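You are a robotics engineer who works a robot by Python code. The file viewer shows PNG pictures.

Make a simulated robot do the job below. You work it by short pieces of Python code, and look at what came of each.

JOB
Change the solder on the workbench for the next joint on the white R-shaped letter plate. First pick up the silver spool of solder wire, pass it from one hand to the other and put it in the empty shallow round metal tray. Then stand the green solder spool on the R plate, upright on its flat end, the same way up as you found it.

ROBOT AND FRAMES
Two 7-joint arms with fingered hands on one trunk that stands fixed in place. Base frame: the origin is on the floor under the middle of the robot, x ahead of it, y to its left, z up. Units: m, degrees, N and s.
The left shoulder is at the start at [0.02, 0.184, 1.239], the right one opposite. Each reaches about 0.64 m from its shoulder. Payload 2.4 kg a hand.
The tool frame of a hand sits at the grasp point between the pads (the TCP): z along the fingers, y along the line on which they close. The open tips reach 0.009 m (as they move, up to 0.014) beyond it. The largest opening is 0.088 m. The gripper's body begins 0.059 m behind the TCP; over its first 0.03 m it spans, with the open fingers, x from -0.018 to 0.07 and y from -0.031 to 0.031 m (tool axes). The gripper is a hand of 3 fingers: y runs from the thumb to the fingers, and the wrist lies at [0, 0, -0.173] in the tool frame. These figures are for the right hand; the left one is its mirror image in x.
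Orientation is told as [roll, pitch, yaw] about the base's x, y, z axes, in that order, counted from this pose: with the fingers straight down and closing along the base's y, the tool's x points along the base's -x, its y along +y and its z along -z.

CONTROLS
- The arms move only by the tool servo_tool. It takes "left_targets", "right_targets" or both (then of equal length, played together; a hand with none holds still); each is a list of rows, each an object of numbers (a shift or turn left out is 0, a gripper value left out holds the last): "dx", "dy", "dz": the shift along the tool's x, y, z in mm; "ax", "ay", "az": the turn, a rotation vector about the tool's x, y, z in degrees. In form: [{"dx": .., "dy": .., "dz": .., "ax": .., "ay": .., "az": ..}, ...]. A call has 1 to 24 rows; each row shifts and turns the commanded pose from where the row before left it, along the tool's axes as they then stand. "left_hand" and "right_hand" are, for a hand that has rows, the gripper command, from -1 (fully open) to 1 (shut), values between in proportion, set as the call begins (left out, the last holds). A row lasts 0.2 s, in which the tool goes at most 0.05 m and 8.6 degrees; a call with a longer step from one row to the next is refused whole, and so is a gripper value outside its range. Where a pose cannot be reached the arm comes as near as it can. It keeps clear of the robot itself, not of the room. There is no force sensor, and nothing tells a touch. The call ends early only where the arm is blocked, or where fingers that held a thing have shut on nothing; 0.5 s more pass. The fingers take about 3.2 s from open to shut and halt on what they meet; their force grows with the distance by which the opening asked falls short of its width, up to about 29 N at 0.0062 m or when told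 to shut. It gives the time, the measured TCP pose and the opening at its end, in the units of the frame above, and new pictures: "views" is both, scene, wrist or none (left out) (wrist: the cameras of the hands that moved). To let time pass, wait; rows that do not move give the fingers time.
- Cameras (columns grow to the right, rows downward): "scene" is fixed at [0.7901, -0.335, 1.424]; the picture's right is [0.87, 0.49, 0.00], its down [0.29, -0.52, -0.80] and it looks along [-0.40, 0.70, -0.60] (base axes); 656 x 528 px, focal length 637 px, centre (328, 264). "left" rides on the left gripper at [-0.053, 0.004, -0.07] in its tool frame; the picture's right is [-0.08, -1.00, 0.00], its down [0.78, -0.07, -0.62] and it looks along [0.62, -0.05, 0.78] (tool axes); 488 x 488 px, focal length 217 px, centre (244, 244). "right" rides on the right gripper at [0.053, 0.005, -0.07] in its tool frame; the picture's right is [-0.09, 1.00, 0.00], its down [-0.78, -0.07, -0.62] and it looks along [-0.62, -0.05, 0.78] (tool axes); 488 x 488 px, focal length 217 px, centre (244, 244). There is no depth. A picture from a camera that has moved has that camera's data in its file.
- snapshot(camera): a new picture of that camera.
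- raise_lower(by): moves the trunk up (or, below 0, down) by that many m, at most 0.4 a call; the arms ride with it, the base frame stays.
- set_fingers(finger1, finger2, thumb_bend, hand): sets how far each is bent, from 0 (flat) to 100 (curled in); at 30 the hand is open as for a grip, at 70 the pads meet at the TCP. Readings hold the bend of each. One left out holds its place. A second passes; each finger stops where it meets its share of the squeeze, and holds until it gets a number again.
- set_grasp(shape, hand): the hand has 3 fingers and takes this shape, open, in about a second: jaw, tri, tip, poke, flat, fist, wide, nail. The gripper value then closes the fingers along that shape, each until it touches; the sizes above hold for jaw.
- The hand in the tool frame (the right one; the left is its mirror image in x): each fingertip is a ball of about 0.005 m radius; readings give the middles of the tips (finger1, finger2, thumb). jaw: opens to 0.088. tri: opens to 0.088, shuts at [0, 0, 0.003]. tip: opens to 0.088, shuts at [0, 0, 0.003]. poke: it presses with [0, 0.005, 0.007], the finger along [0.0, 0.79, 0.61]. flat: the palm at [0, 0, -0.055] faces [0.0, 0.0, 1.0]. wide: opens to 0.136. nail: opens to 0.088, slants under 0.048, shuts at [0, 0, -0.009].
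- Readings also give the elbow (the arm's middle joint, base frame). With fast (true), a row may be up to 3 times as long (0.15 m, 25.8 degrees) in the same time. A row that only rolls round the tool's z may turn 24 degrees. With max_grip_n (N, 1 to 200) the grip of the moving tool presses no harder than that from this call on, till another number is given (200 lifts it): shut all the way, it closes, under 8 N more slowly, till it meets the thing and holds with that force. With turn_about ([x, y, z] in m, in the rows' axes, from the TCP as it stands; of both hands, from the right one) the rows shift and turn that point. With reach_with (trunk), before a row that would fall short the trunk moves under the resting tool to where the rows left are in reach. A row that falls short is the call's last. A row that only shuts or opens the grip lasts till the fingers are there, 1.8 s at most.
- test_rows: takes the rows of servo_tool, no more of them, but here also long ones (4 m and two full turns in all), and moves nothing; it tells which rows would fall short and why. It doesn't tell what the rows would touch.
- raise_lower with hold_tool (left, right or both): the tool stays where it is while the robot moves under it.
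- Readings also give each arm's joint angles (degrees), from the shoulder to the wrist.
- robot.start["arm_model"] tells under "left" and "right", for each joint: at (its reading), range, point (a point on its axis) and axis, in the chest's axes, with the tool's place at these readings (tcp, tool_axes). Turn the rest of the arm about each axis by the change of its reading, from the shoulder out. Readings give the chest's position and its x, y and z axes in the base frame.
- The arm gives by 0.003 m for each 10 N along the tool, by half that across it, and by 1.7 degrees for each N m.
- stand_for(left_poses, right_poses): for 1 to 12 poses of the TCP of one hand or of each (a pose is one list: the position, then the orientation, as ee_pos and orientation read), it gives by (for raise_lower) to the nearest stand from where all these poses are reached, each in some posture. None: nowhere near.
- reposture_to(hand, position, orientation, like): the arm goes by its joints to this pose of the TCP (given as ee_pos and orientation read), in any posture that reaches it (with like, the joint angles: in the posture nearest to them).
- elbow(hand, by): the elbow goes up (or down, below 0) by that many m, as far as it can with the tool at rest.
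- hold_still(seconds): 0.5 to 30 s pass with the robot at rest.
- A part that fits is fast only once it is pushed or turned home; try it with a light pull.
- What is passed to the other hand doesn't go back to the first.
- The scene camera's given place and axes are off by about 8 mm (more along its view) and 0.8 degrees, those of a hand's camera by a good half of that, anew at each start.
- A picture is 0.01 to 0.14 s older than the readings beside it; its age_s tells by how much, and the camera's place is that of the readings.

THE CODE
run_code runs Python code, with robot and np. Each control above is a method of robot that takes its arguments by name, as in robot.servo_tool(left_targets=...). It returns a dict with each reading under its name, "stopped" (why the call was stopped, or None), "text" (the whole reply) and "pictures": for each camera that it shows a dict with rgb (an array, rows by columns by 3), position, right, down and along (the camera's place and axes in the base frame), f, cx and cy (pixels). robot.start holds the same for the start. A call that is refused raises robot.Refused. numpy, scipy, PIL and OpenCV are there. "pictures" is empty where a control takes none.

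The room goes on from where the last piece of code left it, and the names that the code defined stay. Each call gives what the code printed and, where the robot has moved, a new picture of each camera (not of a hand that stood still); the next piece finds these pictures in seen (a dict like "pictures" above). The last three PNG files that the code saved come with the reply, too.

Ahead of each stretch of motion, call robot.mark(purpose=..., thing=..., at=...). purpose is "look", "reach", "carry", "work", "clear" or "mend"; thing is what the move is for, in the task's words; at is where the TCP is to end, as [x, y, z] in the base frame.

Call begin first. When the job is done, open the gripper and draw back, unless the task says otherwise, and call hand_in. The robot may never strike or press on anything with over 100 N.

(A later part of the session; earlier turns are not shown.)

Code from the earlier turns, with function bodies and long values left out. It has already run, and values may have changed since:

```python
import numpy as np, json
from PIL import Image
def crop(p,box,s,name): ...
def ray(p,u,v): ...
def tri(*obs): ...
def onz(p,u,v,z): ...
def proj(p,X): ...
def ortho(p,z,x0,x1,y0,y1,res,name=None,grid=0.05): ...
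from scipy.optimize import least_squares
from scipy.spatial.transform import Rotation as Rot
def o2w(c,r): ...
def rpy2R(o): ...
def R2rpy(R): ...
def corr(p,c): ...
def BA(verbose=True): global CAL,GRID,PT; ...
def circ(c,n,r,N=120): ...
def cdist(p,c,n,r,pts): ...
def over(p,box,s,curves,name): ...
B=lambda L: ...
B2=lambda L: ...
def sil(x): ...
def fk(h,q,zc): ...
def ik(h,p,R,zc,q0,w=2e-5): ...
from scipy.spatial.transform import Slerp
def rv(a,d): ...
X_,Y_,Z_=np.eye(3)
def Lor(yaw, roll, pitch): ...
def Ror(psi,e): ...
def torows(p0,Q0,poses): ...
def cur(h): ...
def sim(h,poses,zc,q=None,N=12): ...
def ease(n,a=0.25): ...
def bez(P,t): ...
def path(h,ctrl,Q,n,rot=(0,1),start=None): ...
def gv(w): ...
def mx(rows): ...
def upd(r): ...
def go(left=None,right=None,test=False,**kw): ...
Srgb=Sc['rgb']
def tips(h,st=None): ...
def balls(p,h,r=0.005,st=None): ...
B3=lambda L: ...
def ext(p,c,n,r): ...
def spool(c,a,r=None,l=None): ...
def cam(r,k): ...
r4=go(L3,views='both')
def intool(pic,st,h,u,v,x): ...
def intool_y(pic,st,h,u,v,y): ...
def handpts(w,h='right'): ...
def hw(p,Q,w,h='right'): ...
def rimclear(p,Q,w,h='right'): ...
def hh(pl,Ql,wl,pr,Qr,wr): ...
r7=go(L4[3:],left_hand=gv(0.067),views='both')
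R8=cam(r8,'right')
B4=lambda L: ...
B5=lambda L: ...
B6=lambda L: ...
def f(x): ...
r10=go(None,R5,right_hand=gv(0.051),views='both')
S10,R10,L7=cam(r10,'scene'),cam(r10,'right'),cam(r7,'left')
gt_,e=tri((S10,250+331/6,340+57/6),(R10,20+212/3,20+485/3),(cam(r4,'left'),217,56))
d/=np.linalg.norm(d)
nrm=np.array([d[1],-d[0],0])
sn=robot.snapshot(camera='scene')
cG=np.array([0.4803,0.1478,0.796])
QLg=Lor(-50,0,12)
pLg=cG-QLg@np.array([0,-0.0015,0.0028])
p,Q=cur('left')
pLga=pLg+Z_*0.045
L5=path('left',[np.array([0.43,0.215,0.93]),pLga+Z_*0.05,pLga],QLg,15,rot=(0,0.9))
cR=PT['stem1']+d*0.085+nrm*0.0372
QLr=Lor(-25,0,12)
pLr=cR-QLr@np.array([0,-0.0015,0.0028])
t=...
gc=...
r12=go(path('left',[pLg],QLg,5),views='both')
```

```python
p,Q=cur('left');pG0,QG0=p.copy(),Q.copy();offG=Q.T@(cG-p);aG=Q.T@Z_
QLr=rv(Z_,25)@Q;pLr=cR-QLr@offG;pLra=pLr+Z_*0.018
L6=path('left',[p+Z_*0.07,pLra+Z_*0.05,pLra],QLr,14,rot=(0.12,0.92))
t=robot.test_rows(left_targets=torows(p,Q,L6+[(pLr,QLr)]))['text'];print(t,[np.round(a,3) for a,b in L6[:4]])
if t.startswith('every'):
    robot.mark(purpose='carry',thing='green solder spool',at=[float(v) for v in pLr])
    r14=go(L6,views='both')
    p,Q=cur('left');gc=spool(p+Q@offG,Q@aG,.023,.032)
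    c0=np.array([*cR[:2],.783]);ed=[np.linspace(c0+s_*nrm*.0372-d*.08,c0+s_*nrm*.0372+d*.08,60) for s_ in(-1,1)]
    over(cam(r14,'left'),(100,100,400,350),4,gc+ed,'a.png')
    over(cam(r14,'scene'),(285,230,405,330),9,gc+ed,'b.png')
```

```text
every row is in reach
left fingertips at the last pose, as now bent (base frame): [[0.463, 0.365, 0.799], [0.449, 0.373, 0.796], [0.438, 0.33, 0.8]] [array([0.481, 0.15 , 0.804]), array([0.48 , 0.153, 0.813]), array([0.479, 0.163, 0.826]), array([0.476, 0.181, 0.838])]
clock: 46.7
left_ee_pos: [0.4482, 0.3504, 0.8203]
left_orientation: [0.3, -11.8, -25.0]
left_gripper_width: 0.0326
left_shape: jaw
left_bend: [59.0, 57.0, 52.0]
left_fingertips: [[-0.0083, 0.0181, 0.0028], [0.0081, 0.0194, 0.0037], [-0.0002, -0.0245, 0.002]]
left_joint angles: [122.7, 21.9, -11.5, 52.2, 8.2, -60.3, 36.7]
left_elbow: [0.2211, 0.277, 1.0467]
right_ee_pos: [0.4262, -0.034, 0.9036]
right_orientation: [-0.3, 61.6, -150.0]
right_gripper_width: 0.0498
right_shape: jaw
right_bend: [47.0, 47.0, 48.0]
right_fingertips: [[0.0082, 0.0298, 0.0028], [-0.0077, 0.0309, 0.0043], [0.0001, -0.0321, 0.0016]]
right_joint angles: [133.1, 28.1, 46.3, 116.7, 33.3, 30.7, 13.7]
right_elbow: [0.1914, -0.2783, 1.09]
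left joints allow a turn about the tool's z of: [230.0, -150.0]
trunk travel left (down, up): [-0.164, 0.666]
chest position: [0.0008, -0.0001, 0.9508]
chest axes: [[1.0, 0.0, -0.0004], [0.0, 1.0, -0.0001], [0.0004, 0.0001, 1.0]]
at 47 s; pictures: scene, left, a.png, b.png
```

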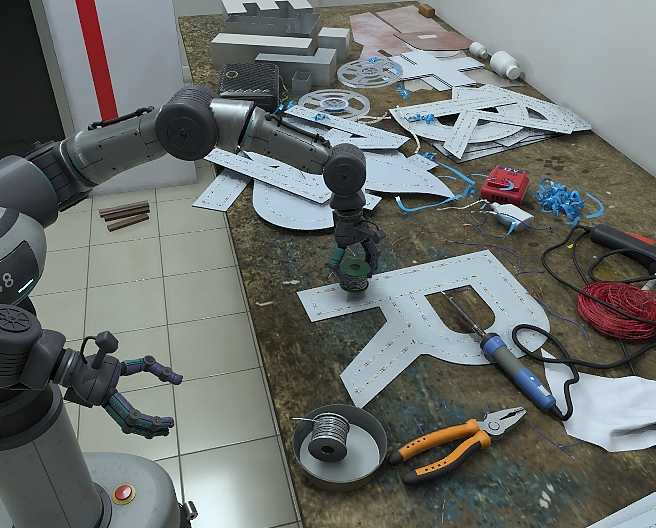

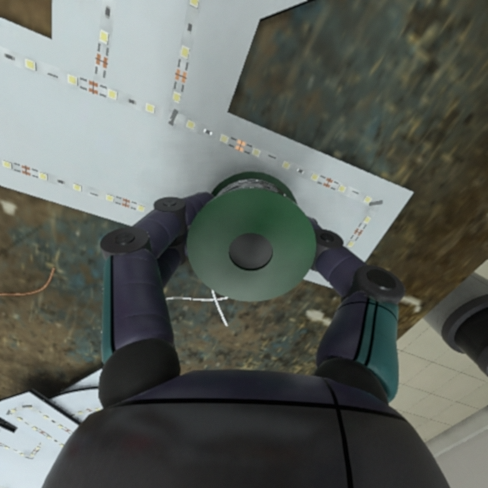

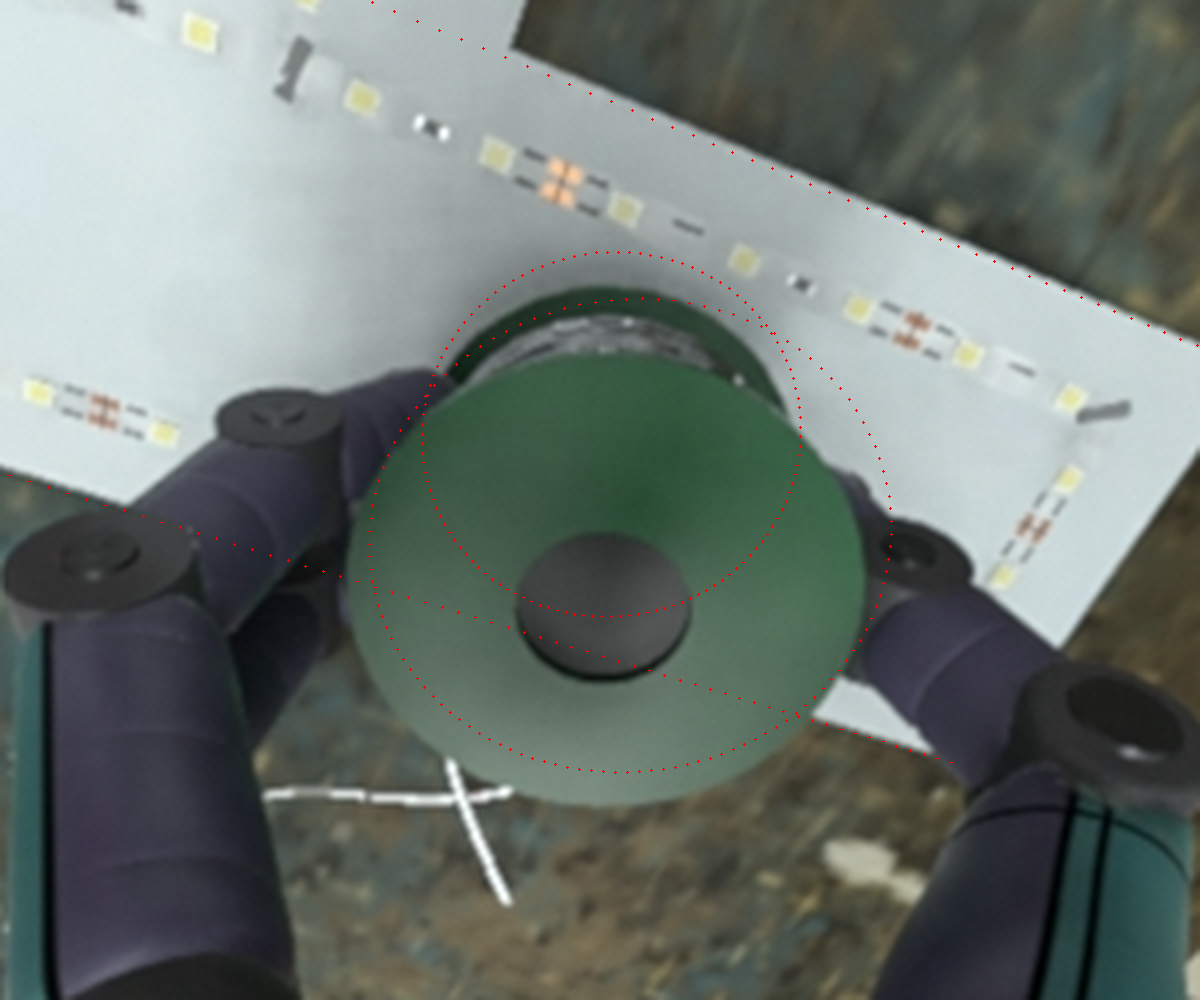

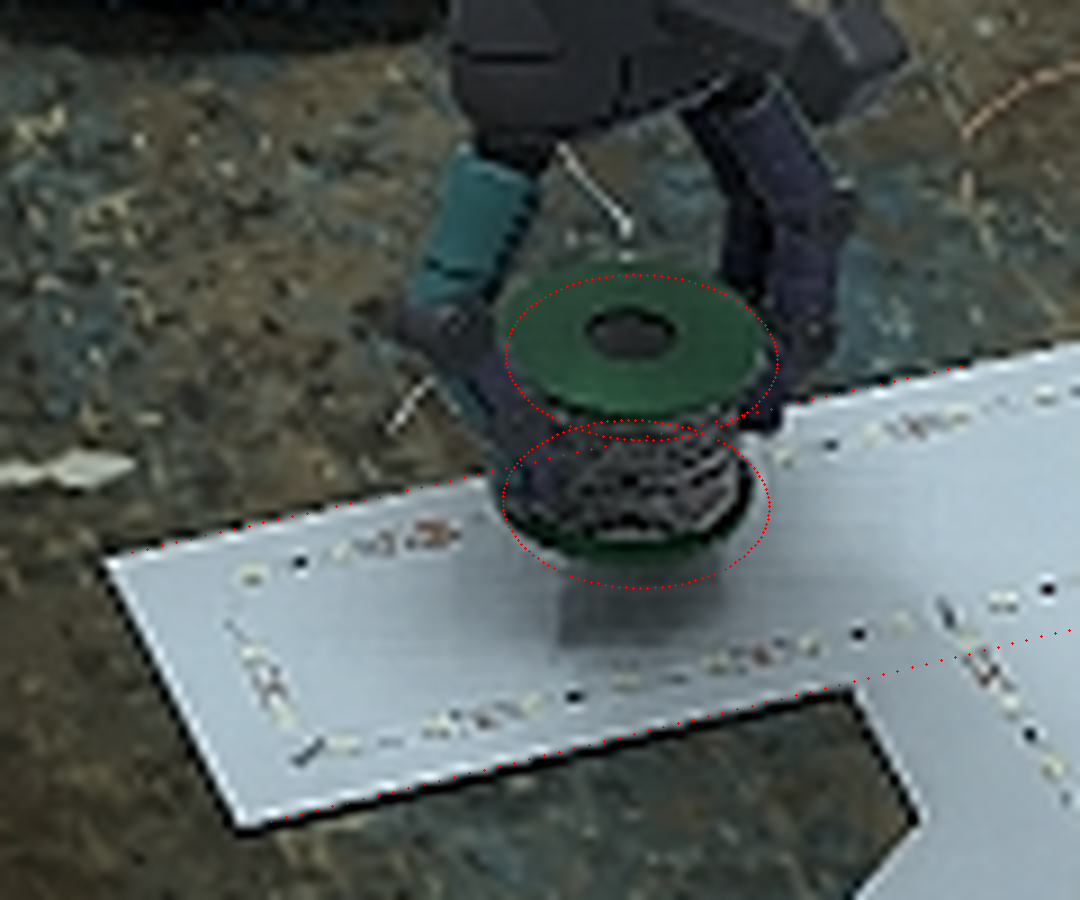

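```python
L14,S14=cam(r14,'left'),cam(r14,'scene')
B7=lambda L:np.array(L)/4+[100,100];B8=lambda L:np.array(L)/9+[285,230]
tl=B7([(605,350),(348,585),(866,580),(610,806),(430,415),(790,425),(450,760),(790,738)]);bl=B7([(605,286),(500,322),(700,316),(452,366),(765,375)])
ts=B8([(630,254),(494,335),(630,417),(700,407),(550,398),(765,338)]);bs=B8([(630,568),(560,556),(700,547),(754,487)])
def f(x):
    c=x[:3];a=np.array([x[3],x[4],1]);a/=np.linalg.norm(a)
    return np.r_[cdist(L14,c+a*.016,a,.023,tl),cdist(L14,c-a*.016,a,.023,bl),cdist(S14,c+a*.016,a,.023,ts)*2,cdist(S14,c-a*.016,a,.023,bs)*2,proj(L14,c+a*.017)-B7((604,607)),2*(proj(S14,c+a*.017)-B8((631,333)))]
s=least_squares(f,[*(p+Q@offG),0.01,0.01],x_scale=[.001]*3+[.02]*2);print(s.x,np.degrees(s.x[3:]),p+Q@offG,s.fun)
cN=s.x[:3];aN=np.array([*s.x[3:],1]);aN/=np.linalg.norm(aN)
over(L14,(100,100,400,350),4,spool(cN,aN,.023,.032),'a.png');over(S14,(285,230,405,330),9,spool(cN,aN,.023,.032),'b.png')
print('plate',tri((L14,100+511/4,100+48/4),(S14,285+855/9,230+690/9),(R10,20+73/3,20+344/3)),tri((L14,413,191.5),(S14,311.7,322),(R10,20+75/3,20+513/3)))
```

```text
[0.4453 0.3512 0.8186 0.0089 0.0371] [0.5085 2.1284] [0.4485 0.3483 0.818 ] [ 0.672   0.558   0.4363 -0.2759  0.1422 -0.9797 -0.0102 -0.2253  1.0825
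 -0.1838 -0.3476 -0.0564 -0.0323  1.2168  1.5274 -0.145  -0.9958  0.423
 -1.2426 -0.2399  0.1184 -2.3685 -0.7359  0.2768  2.0457  1.1877 -0.096 ]
plate (array([0.4939, 0.3444, 0.7831]), [0.0001, 0.0007, 0.0006]) (array([0.4227, 0.2608, 0.7831]), [0.0007, 0.001, 0.0006])
at 47 s; pictures: a.png, b.png
```

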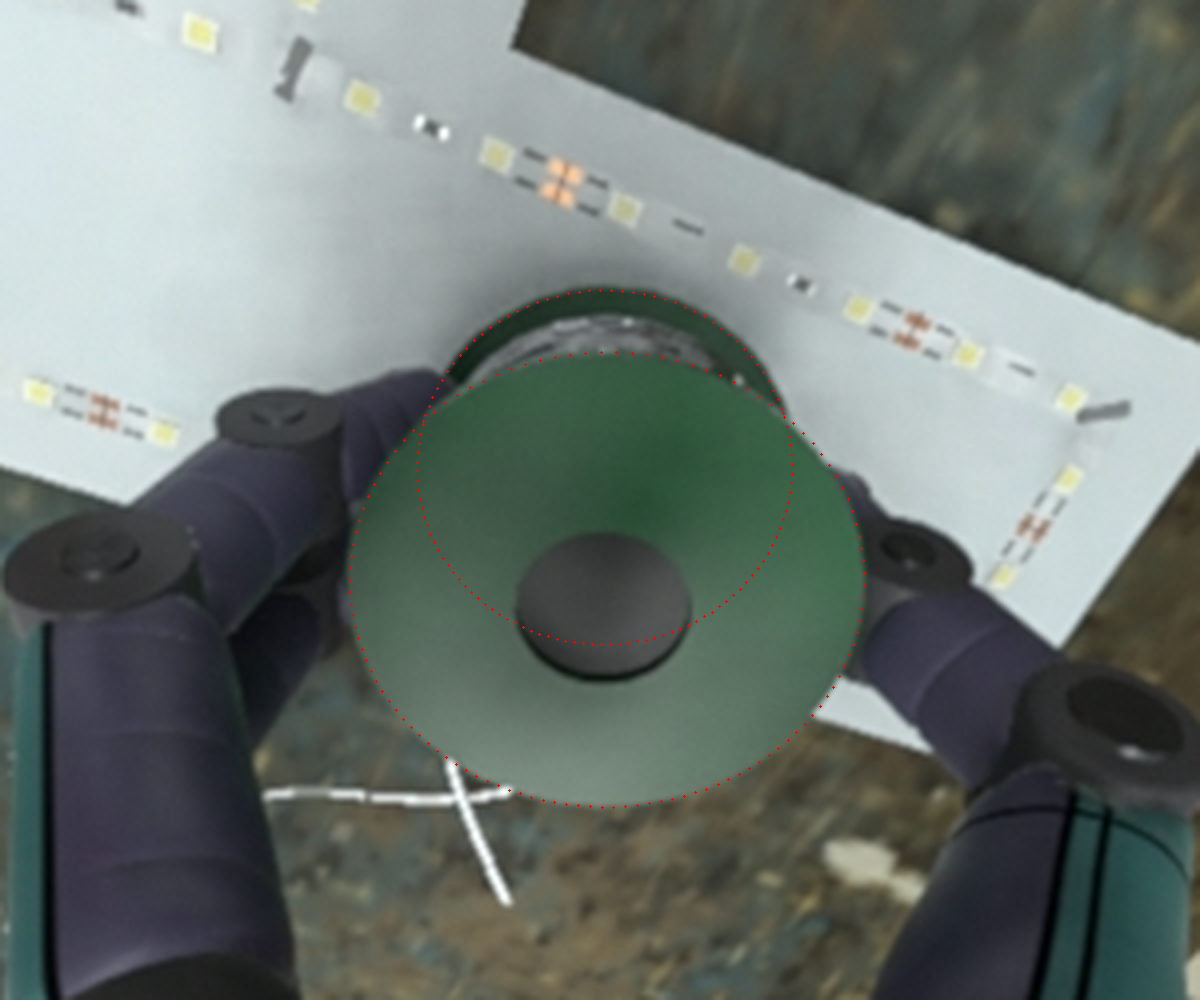

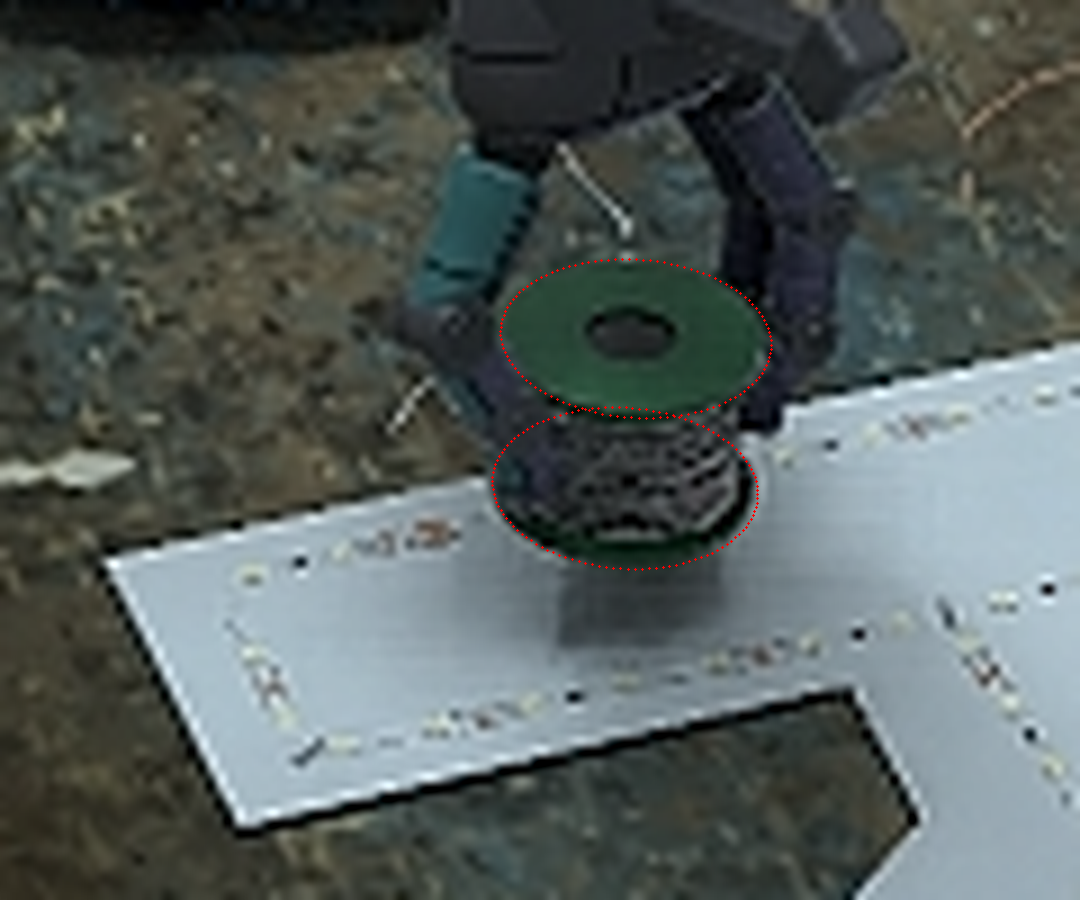

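```python
p,Q=cur('left');offG=Q.T@(cN-p);aG=Q.T@aN
QLr=Rot.from_rotvec(np.cross(aN,Z_)).as_matrix()@Q
cR2=np.array([cR[0]+0.0003,cR[1],0.7987]);pLr=cR2-QLr@offG;print(pLr,pG0)
sl=Slerp([0,1],Rot.from_matrix([Q,QLr]))
L7_=[(p+(pLr-p)*np.array([min(1,t*1.4),min(1,t*1.4),t]),sl(min(1,t*1.4)).as_matrix()) for t in(0.25,0.55,0.78,0.92,1)]
robot.mark(purpose='carry',thing='green solder spool',at=[float(v) for v in pLr])
r15=go(L7_,views='both')
p,Q=cur('left');gc=spool(p+Q@offG,Q@aG,.023,.032);print(p+Q@offG,R2rpy(QLr))
over(cam(r15,'left'),(100,100,400,350),4,gc+ed,'a.png')
crop(cam(r15,'scene'),(285,230,405,330),9,'b.png')
crop(robot.snapshot(camera='right')['pictures']['right'],(0,60,110,210),7,'c.png')
```

```text
[0.4513 0.3487 0.8004] [0.4809 0.1498 0.7983]
clock: 48.2
left_ee_pos: [0.4504, 0.3505, 0.8011]
left_orientation: [2.3, -11.5, -25.5]
left_gripper_width: 0.0326
left_shape: jaw
left_bend: [59.0, 57.0, 52.0]
left_fingertips: [[-0.0083, 0.0181, 0.0028], [0.0078, 0.0207, 0.0034], [-0.0002, -0.0245, 0.002]]
left_joint angles: [120.8, 20.9, -11.5, 54.2, 8.1, -55.4, 36.9]
left_elbow: [0.2211, 0.2744, 1.0409]
right_ee_pos: [0.4261, -0.0341, 0.9036]
right_orientation: [-0.3, 61.6, -150.0]
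right_gripper_width: 0.0498
right_shape: jaw
right_bend: [47.0, 47.0, 48.0]
right_fingertips: [[0.0082, 0.0298, 0.0028], [-0.0077, 0.0309, 0.0043], [0.0001, -0.0321, 0.0016]]
right_joint angles: [133.1, 28.1, 46.3, 116.7, 33.3, 30.7, 13.7]
right_elbow: [0.1914, -0.2783, 1.09]
left joints allow a turn about the tool's z of: [230.0, -150.0]
trunk travel left (down, up): [-0.164, 0.666]
chest position: [0.0006, -0.0002, 0.9508]
chest axes: [[1.0, 0.0, -0.0002], [0.0, 1.0, 0.0], [0.0002, 0.0, 1.0]]
[0.4475 0.3514 0.7994] [  2.4851 -11.3534 -25.4386]
at 48 s; pictures: scene, left, a.png, b.png, c.png
```

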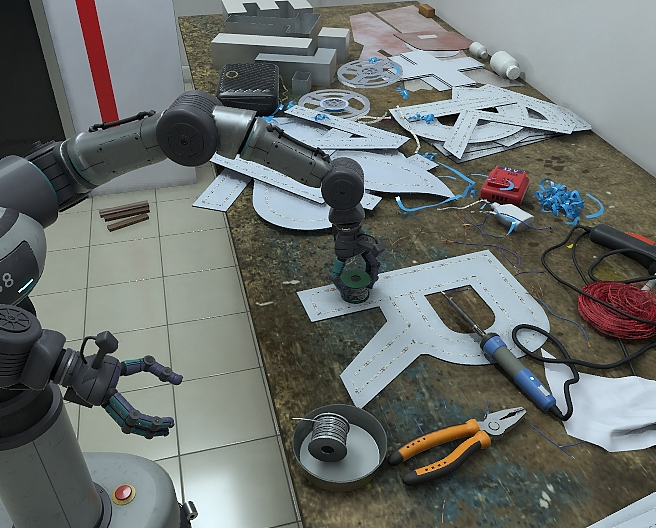

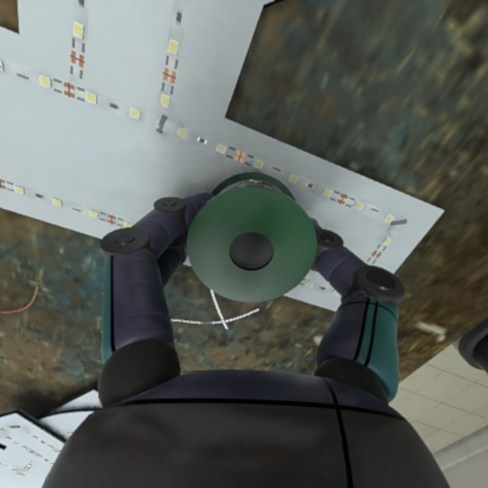

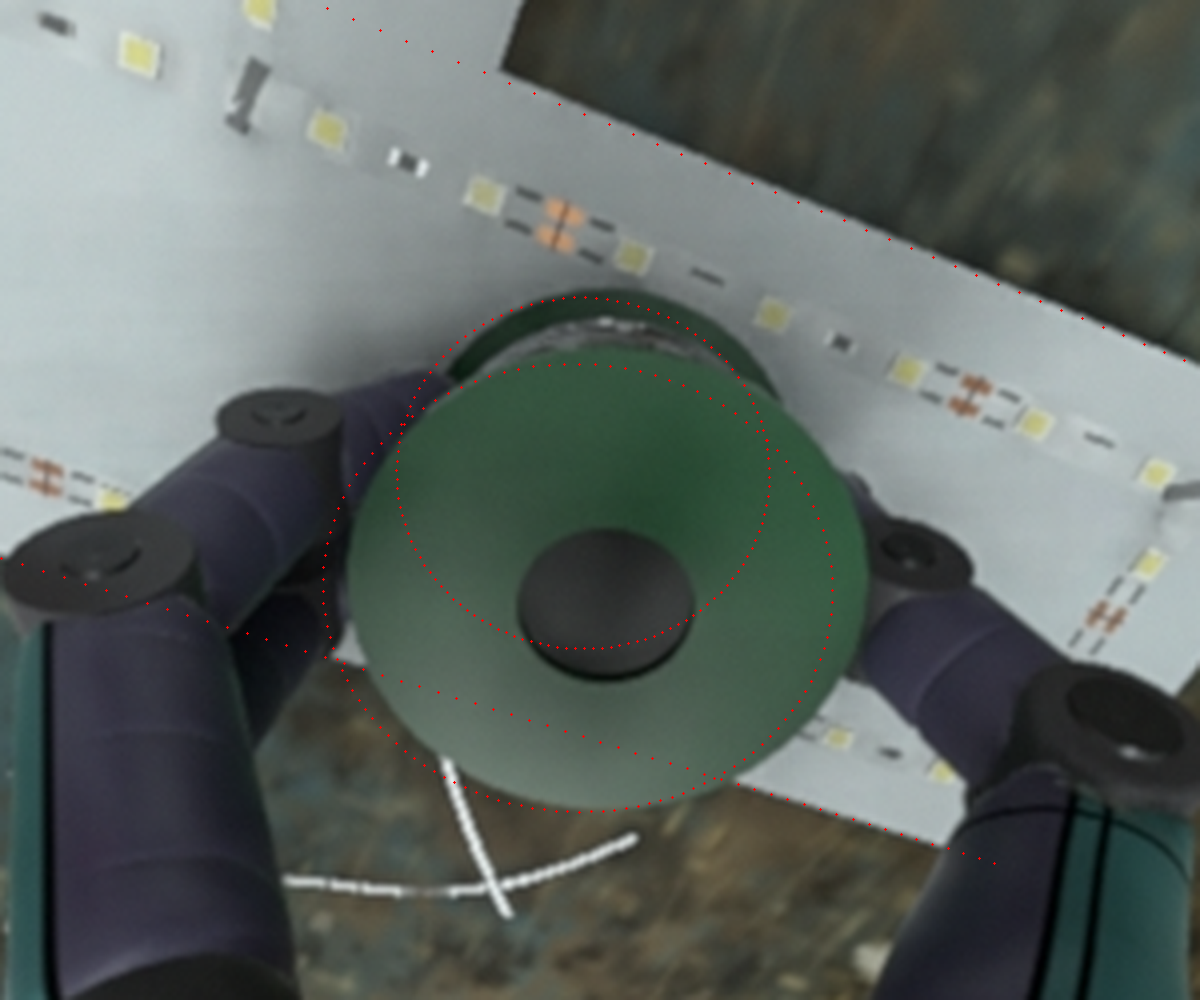

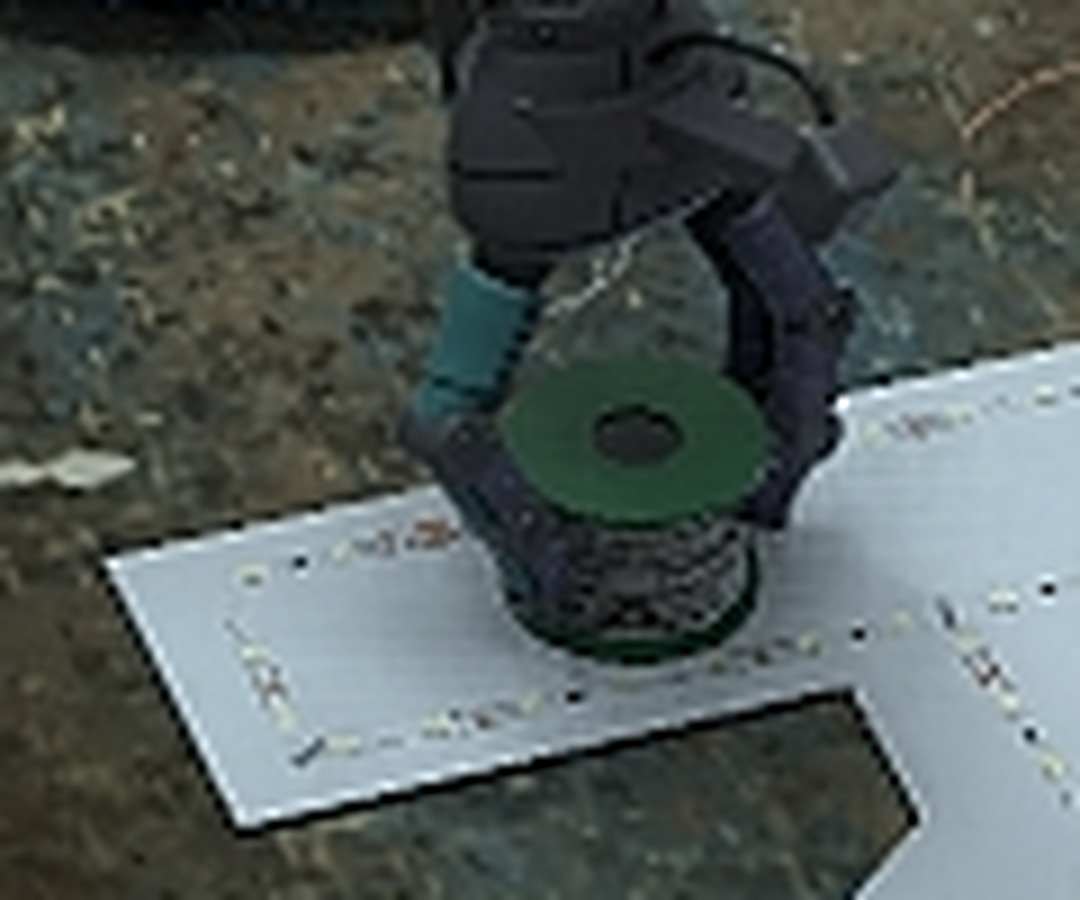

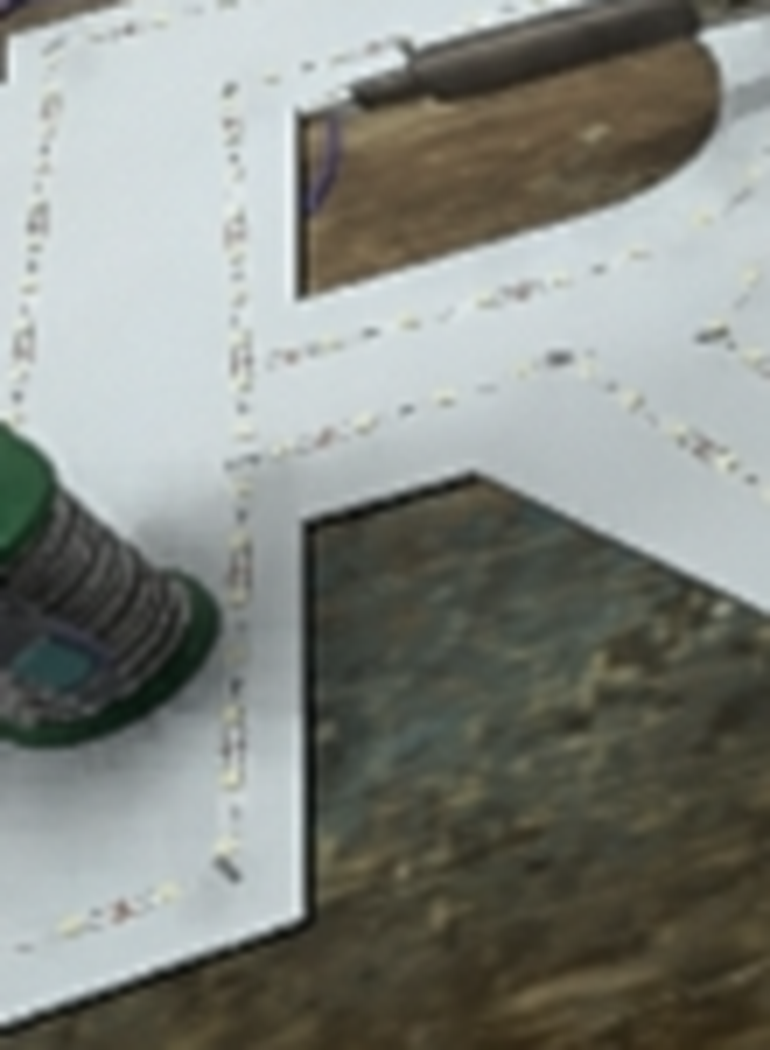

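```python
p,Q=cur('left');pLe=np.array([0.385,0.335,0.925])
L8=[(p,Q)]*4+path('left',[p+Z_*0.06,p+Z_*0.10,pLe],Q,10)
t=robot.test_rows(left_targets=torows(p,Q,L8))['text'];print(t)
if t.startswith('every'):
    robot.mark(purpose='clear',thing='green solder spool',at=[float(v) for v in pLe])
    r16=go(L8,left_hand=-1,views='both')
    S16=cam(r16,'scene')
    over(S16,(270,230,450,500),4,spool(np.array([*cR2[:2],.799]),Z_,.023,.032),'a.png')
    df=np.abs(np.asarray(S16['rgb']).astype(int)-Srgb.astype(int)).max(2);Image.fromarray(np.clip(df*4,0,255).astype(np.uint8)).resize((1312,1056)).save('b.png')
    crop(robot.snapshot(camera='right')['pictures']['right'],(0,30,330,240),3,'c.png')
```

```text
every row is in reach
left fingertips at the last pose, as now bent (base frame): [[0.401, 0.347, 0.923], [0.387, 0.355, 0.92], [0.376, 0.312, 0.921]]
clock: 52.8
left_ee_pos: [0.3859, 0.3329, 0.9221]
left_orientation: [2.2, -11.4, -25.4]
left_gripper_width: 0.0871
left_shape: jaw
left_bend: [29.0, 29.0, 31.0]
left_fingertips: [[-0.0077, 0.0494, 0.0039], [0.0082, 0.0503, 0.0042], [0.0, -0.0502, 0.0026]]
left_joint angles: [151.0, 15.3, -19.1, 76.3, 4.3, -62.2, 38.8]
left_elbow: [0.1539, 0.2579, 1.1379]
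right_ee_pos: [0.4261, -0.034, 0.9036]
right_orientation: [-0.3, 61.6, -150.0]
right_gripper_width: 0.0498
right_shape: jaw
right_bend: [47.0, 47.0, 48.0]
right_fingertips: [[0.0082, 0.0298, 0.0028], [-0.0077, 0.0309, 0.0043], [0.0001, -0.0321, 0.0016]]
right_joint angles: [133.1, 28.1, 46.3, 116.7, 33.3, 30.7, 13.7]
right_elbow: [0.1914, -0.2783, 1.09]
left joints allow a turn about the tool's z of: [250.0, -160.0]
trunk travel left (down, up): [-0.164, 0.666]
chest position: [0.0007, -0.0001, 0.9508]
chest axes: [[1.0, 0.0, -0.0003], [0.0, 1.0, -0.0001], [0.0003, 0.0001, 1.0]]
at 53 s; pictures: scene, left, a.png, b.png, c.png
```

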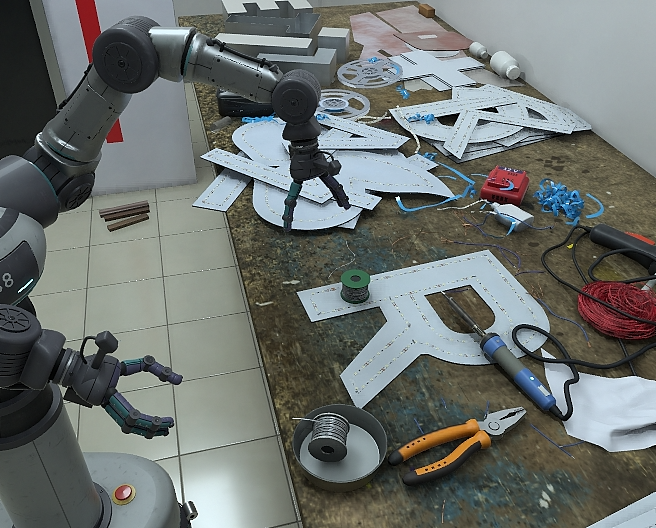

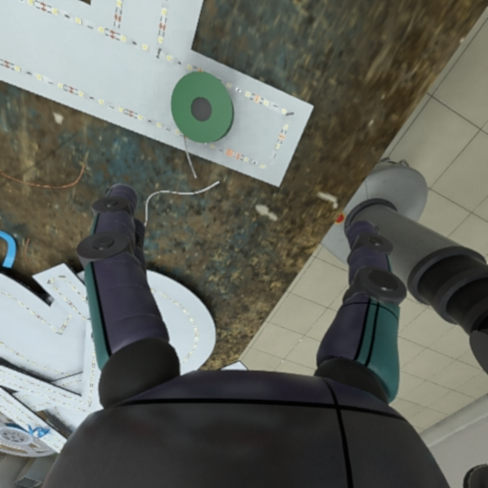

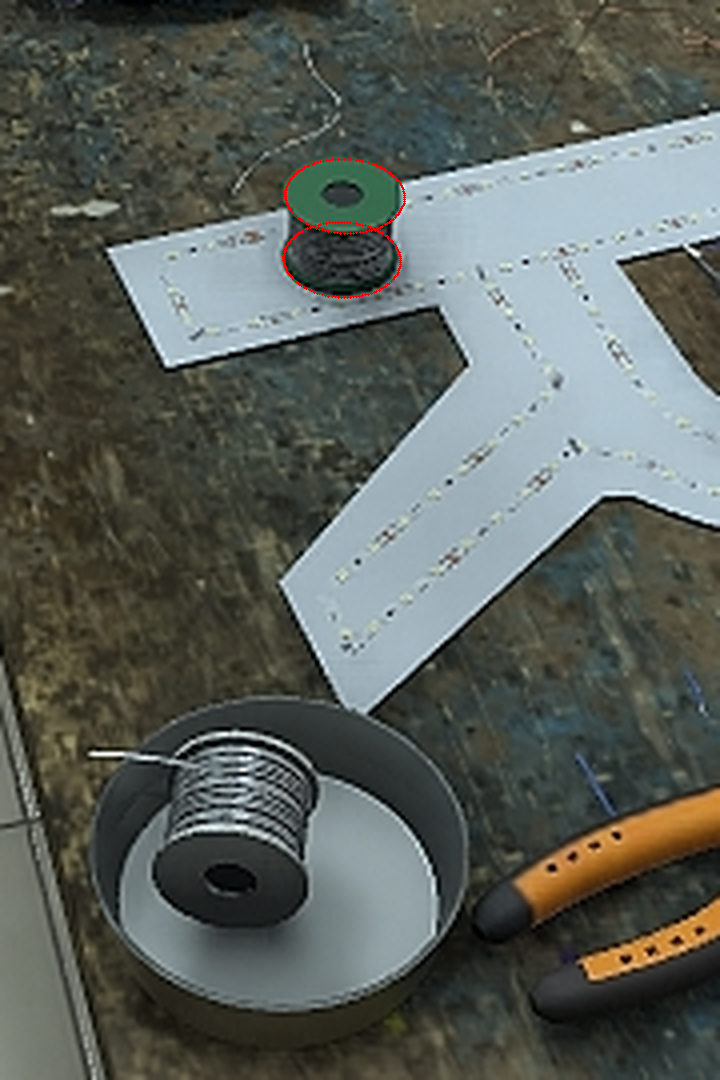

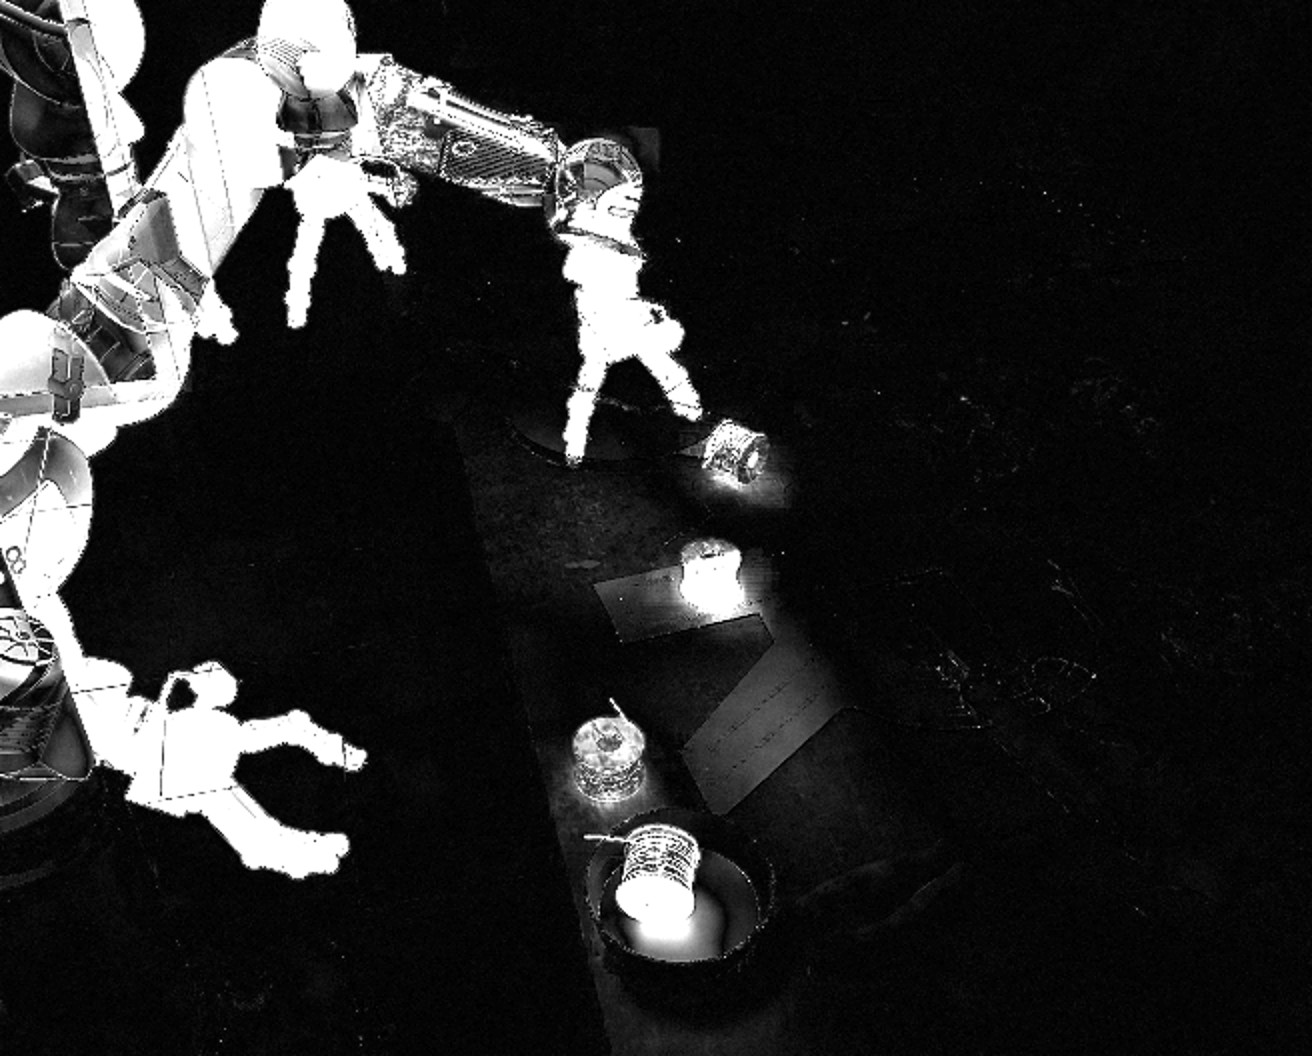

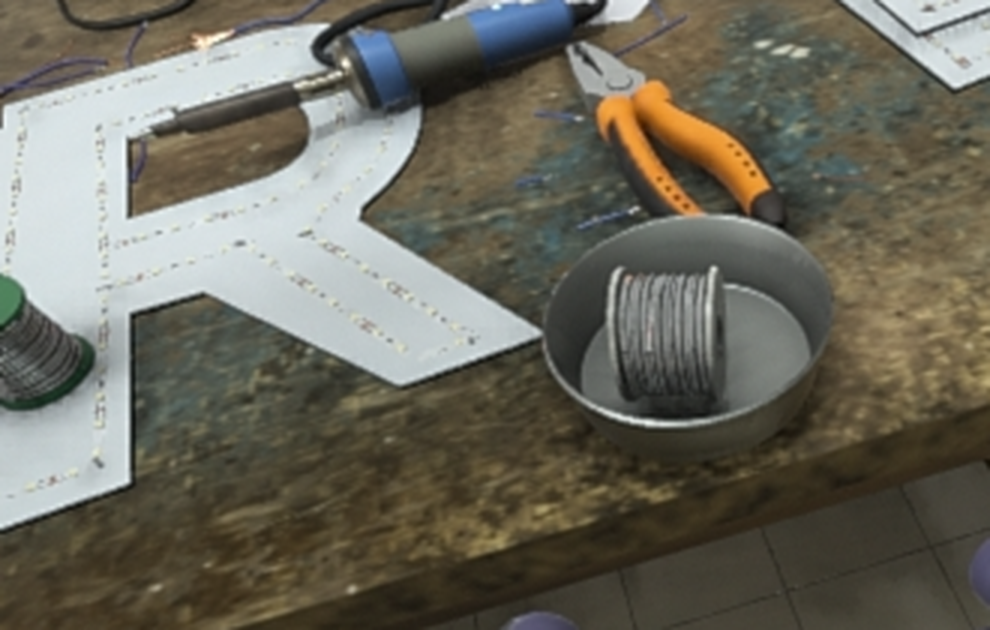

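Request:
hand_in()

```text
Handed in.
```

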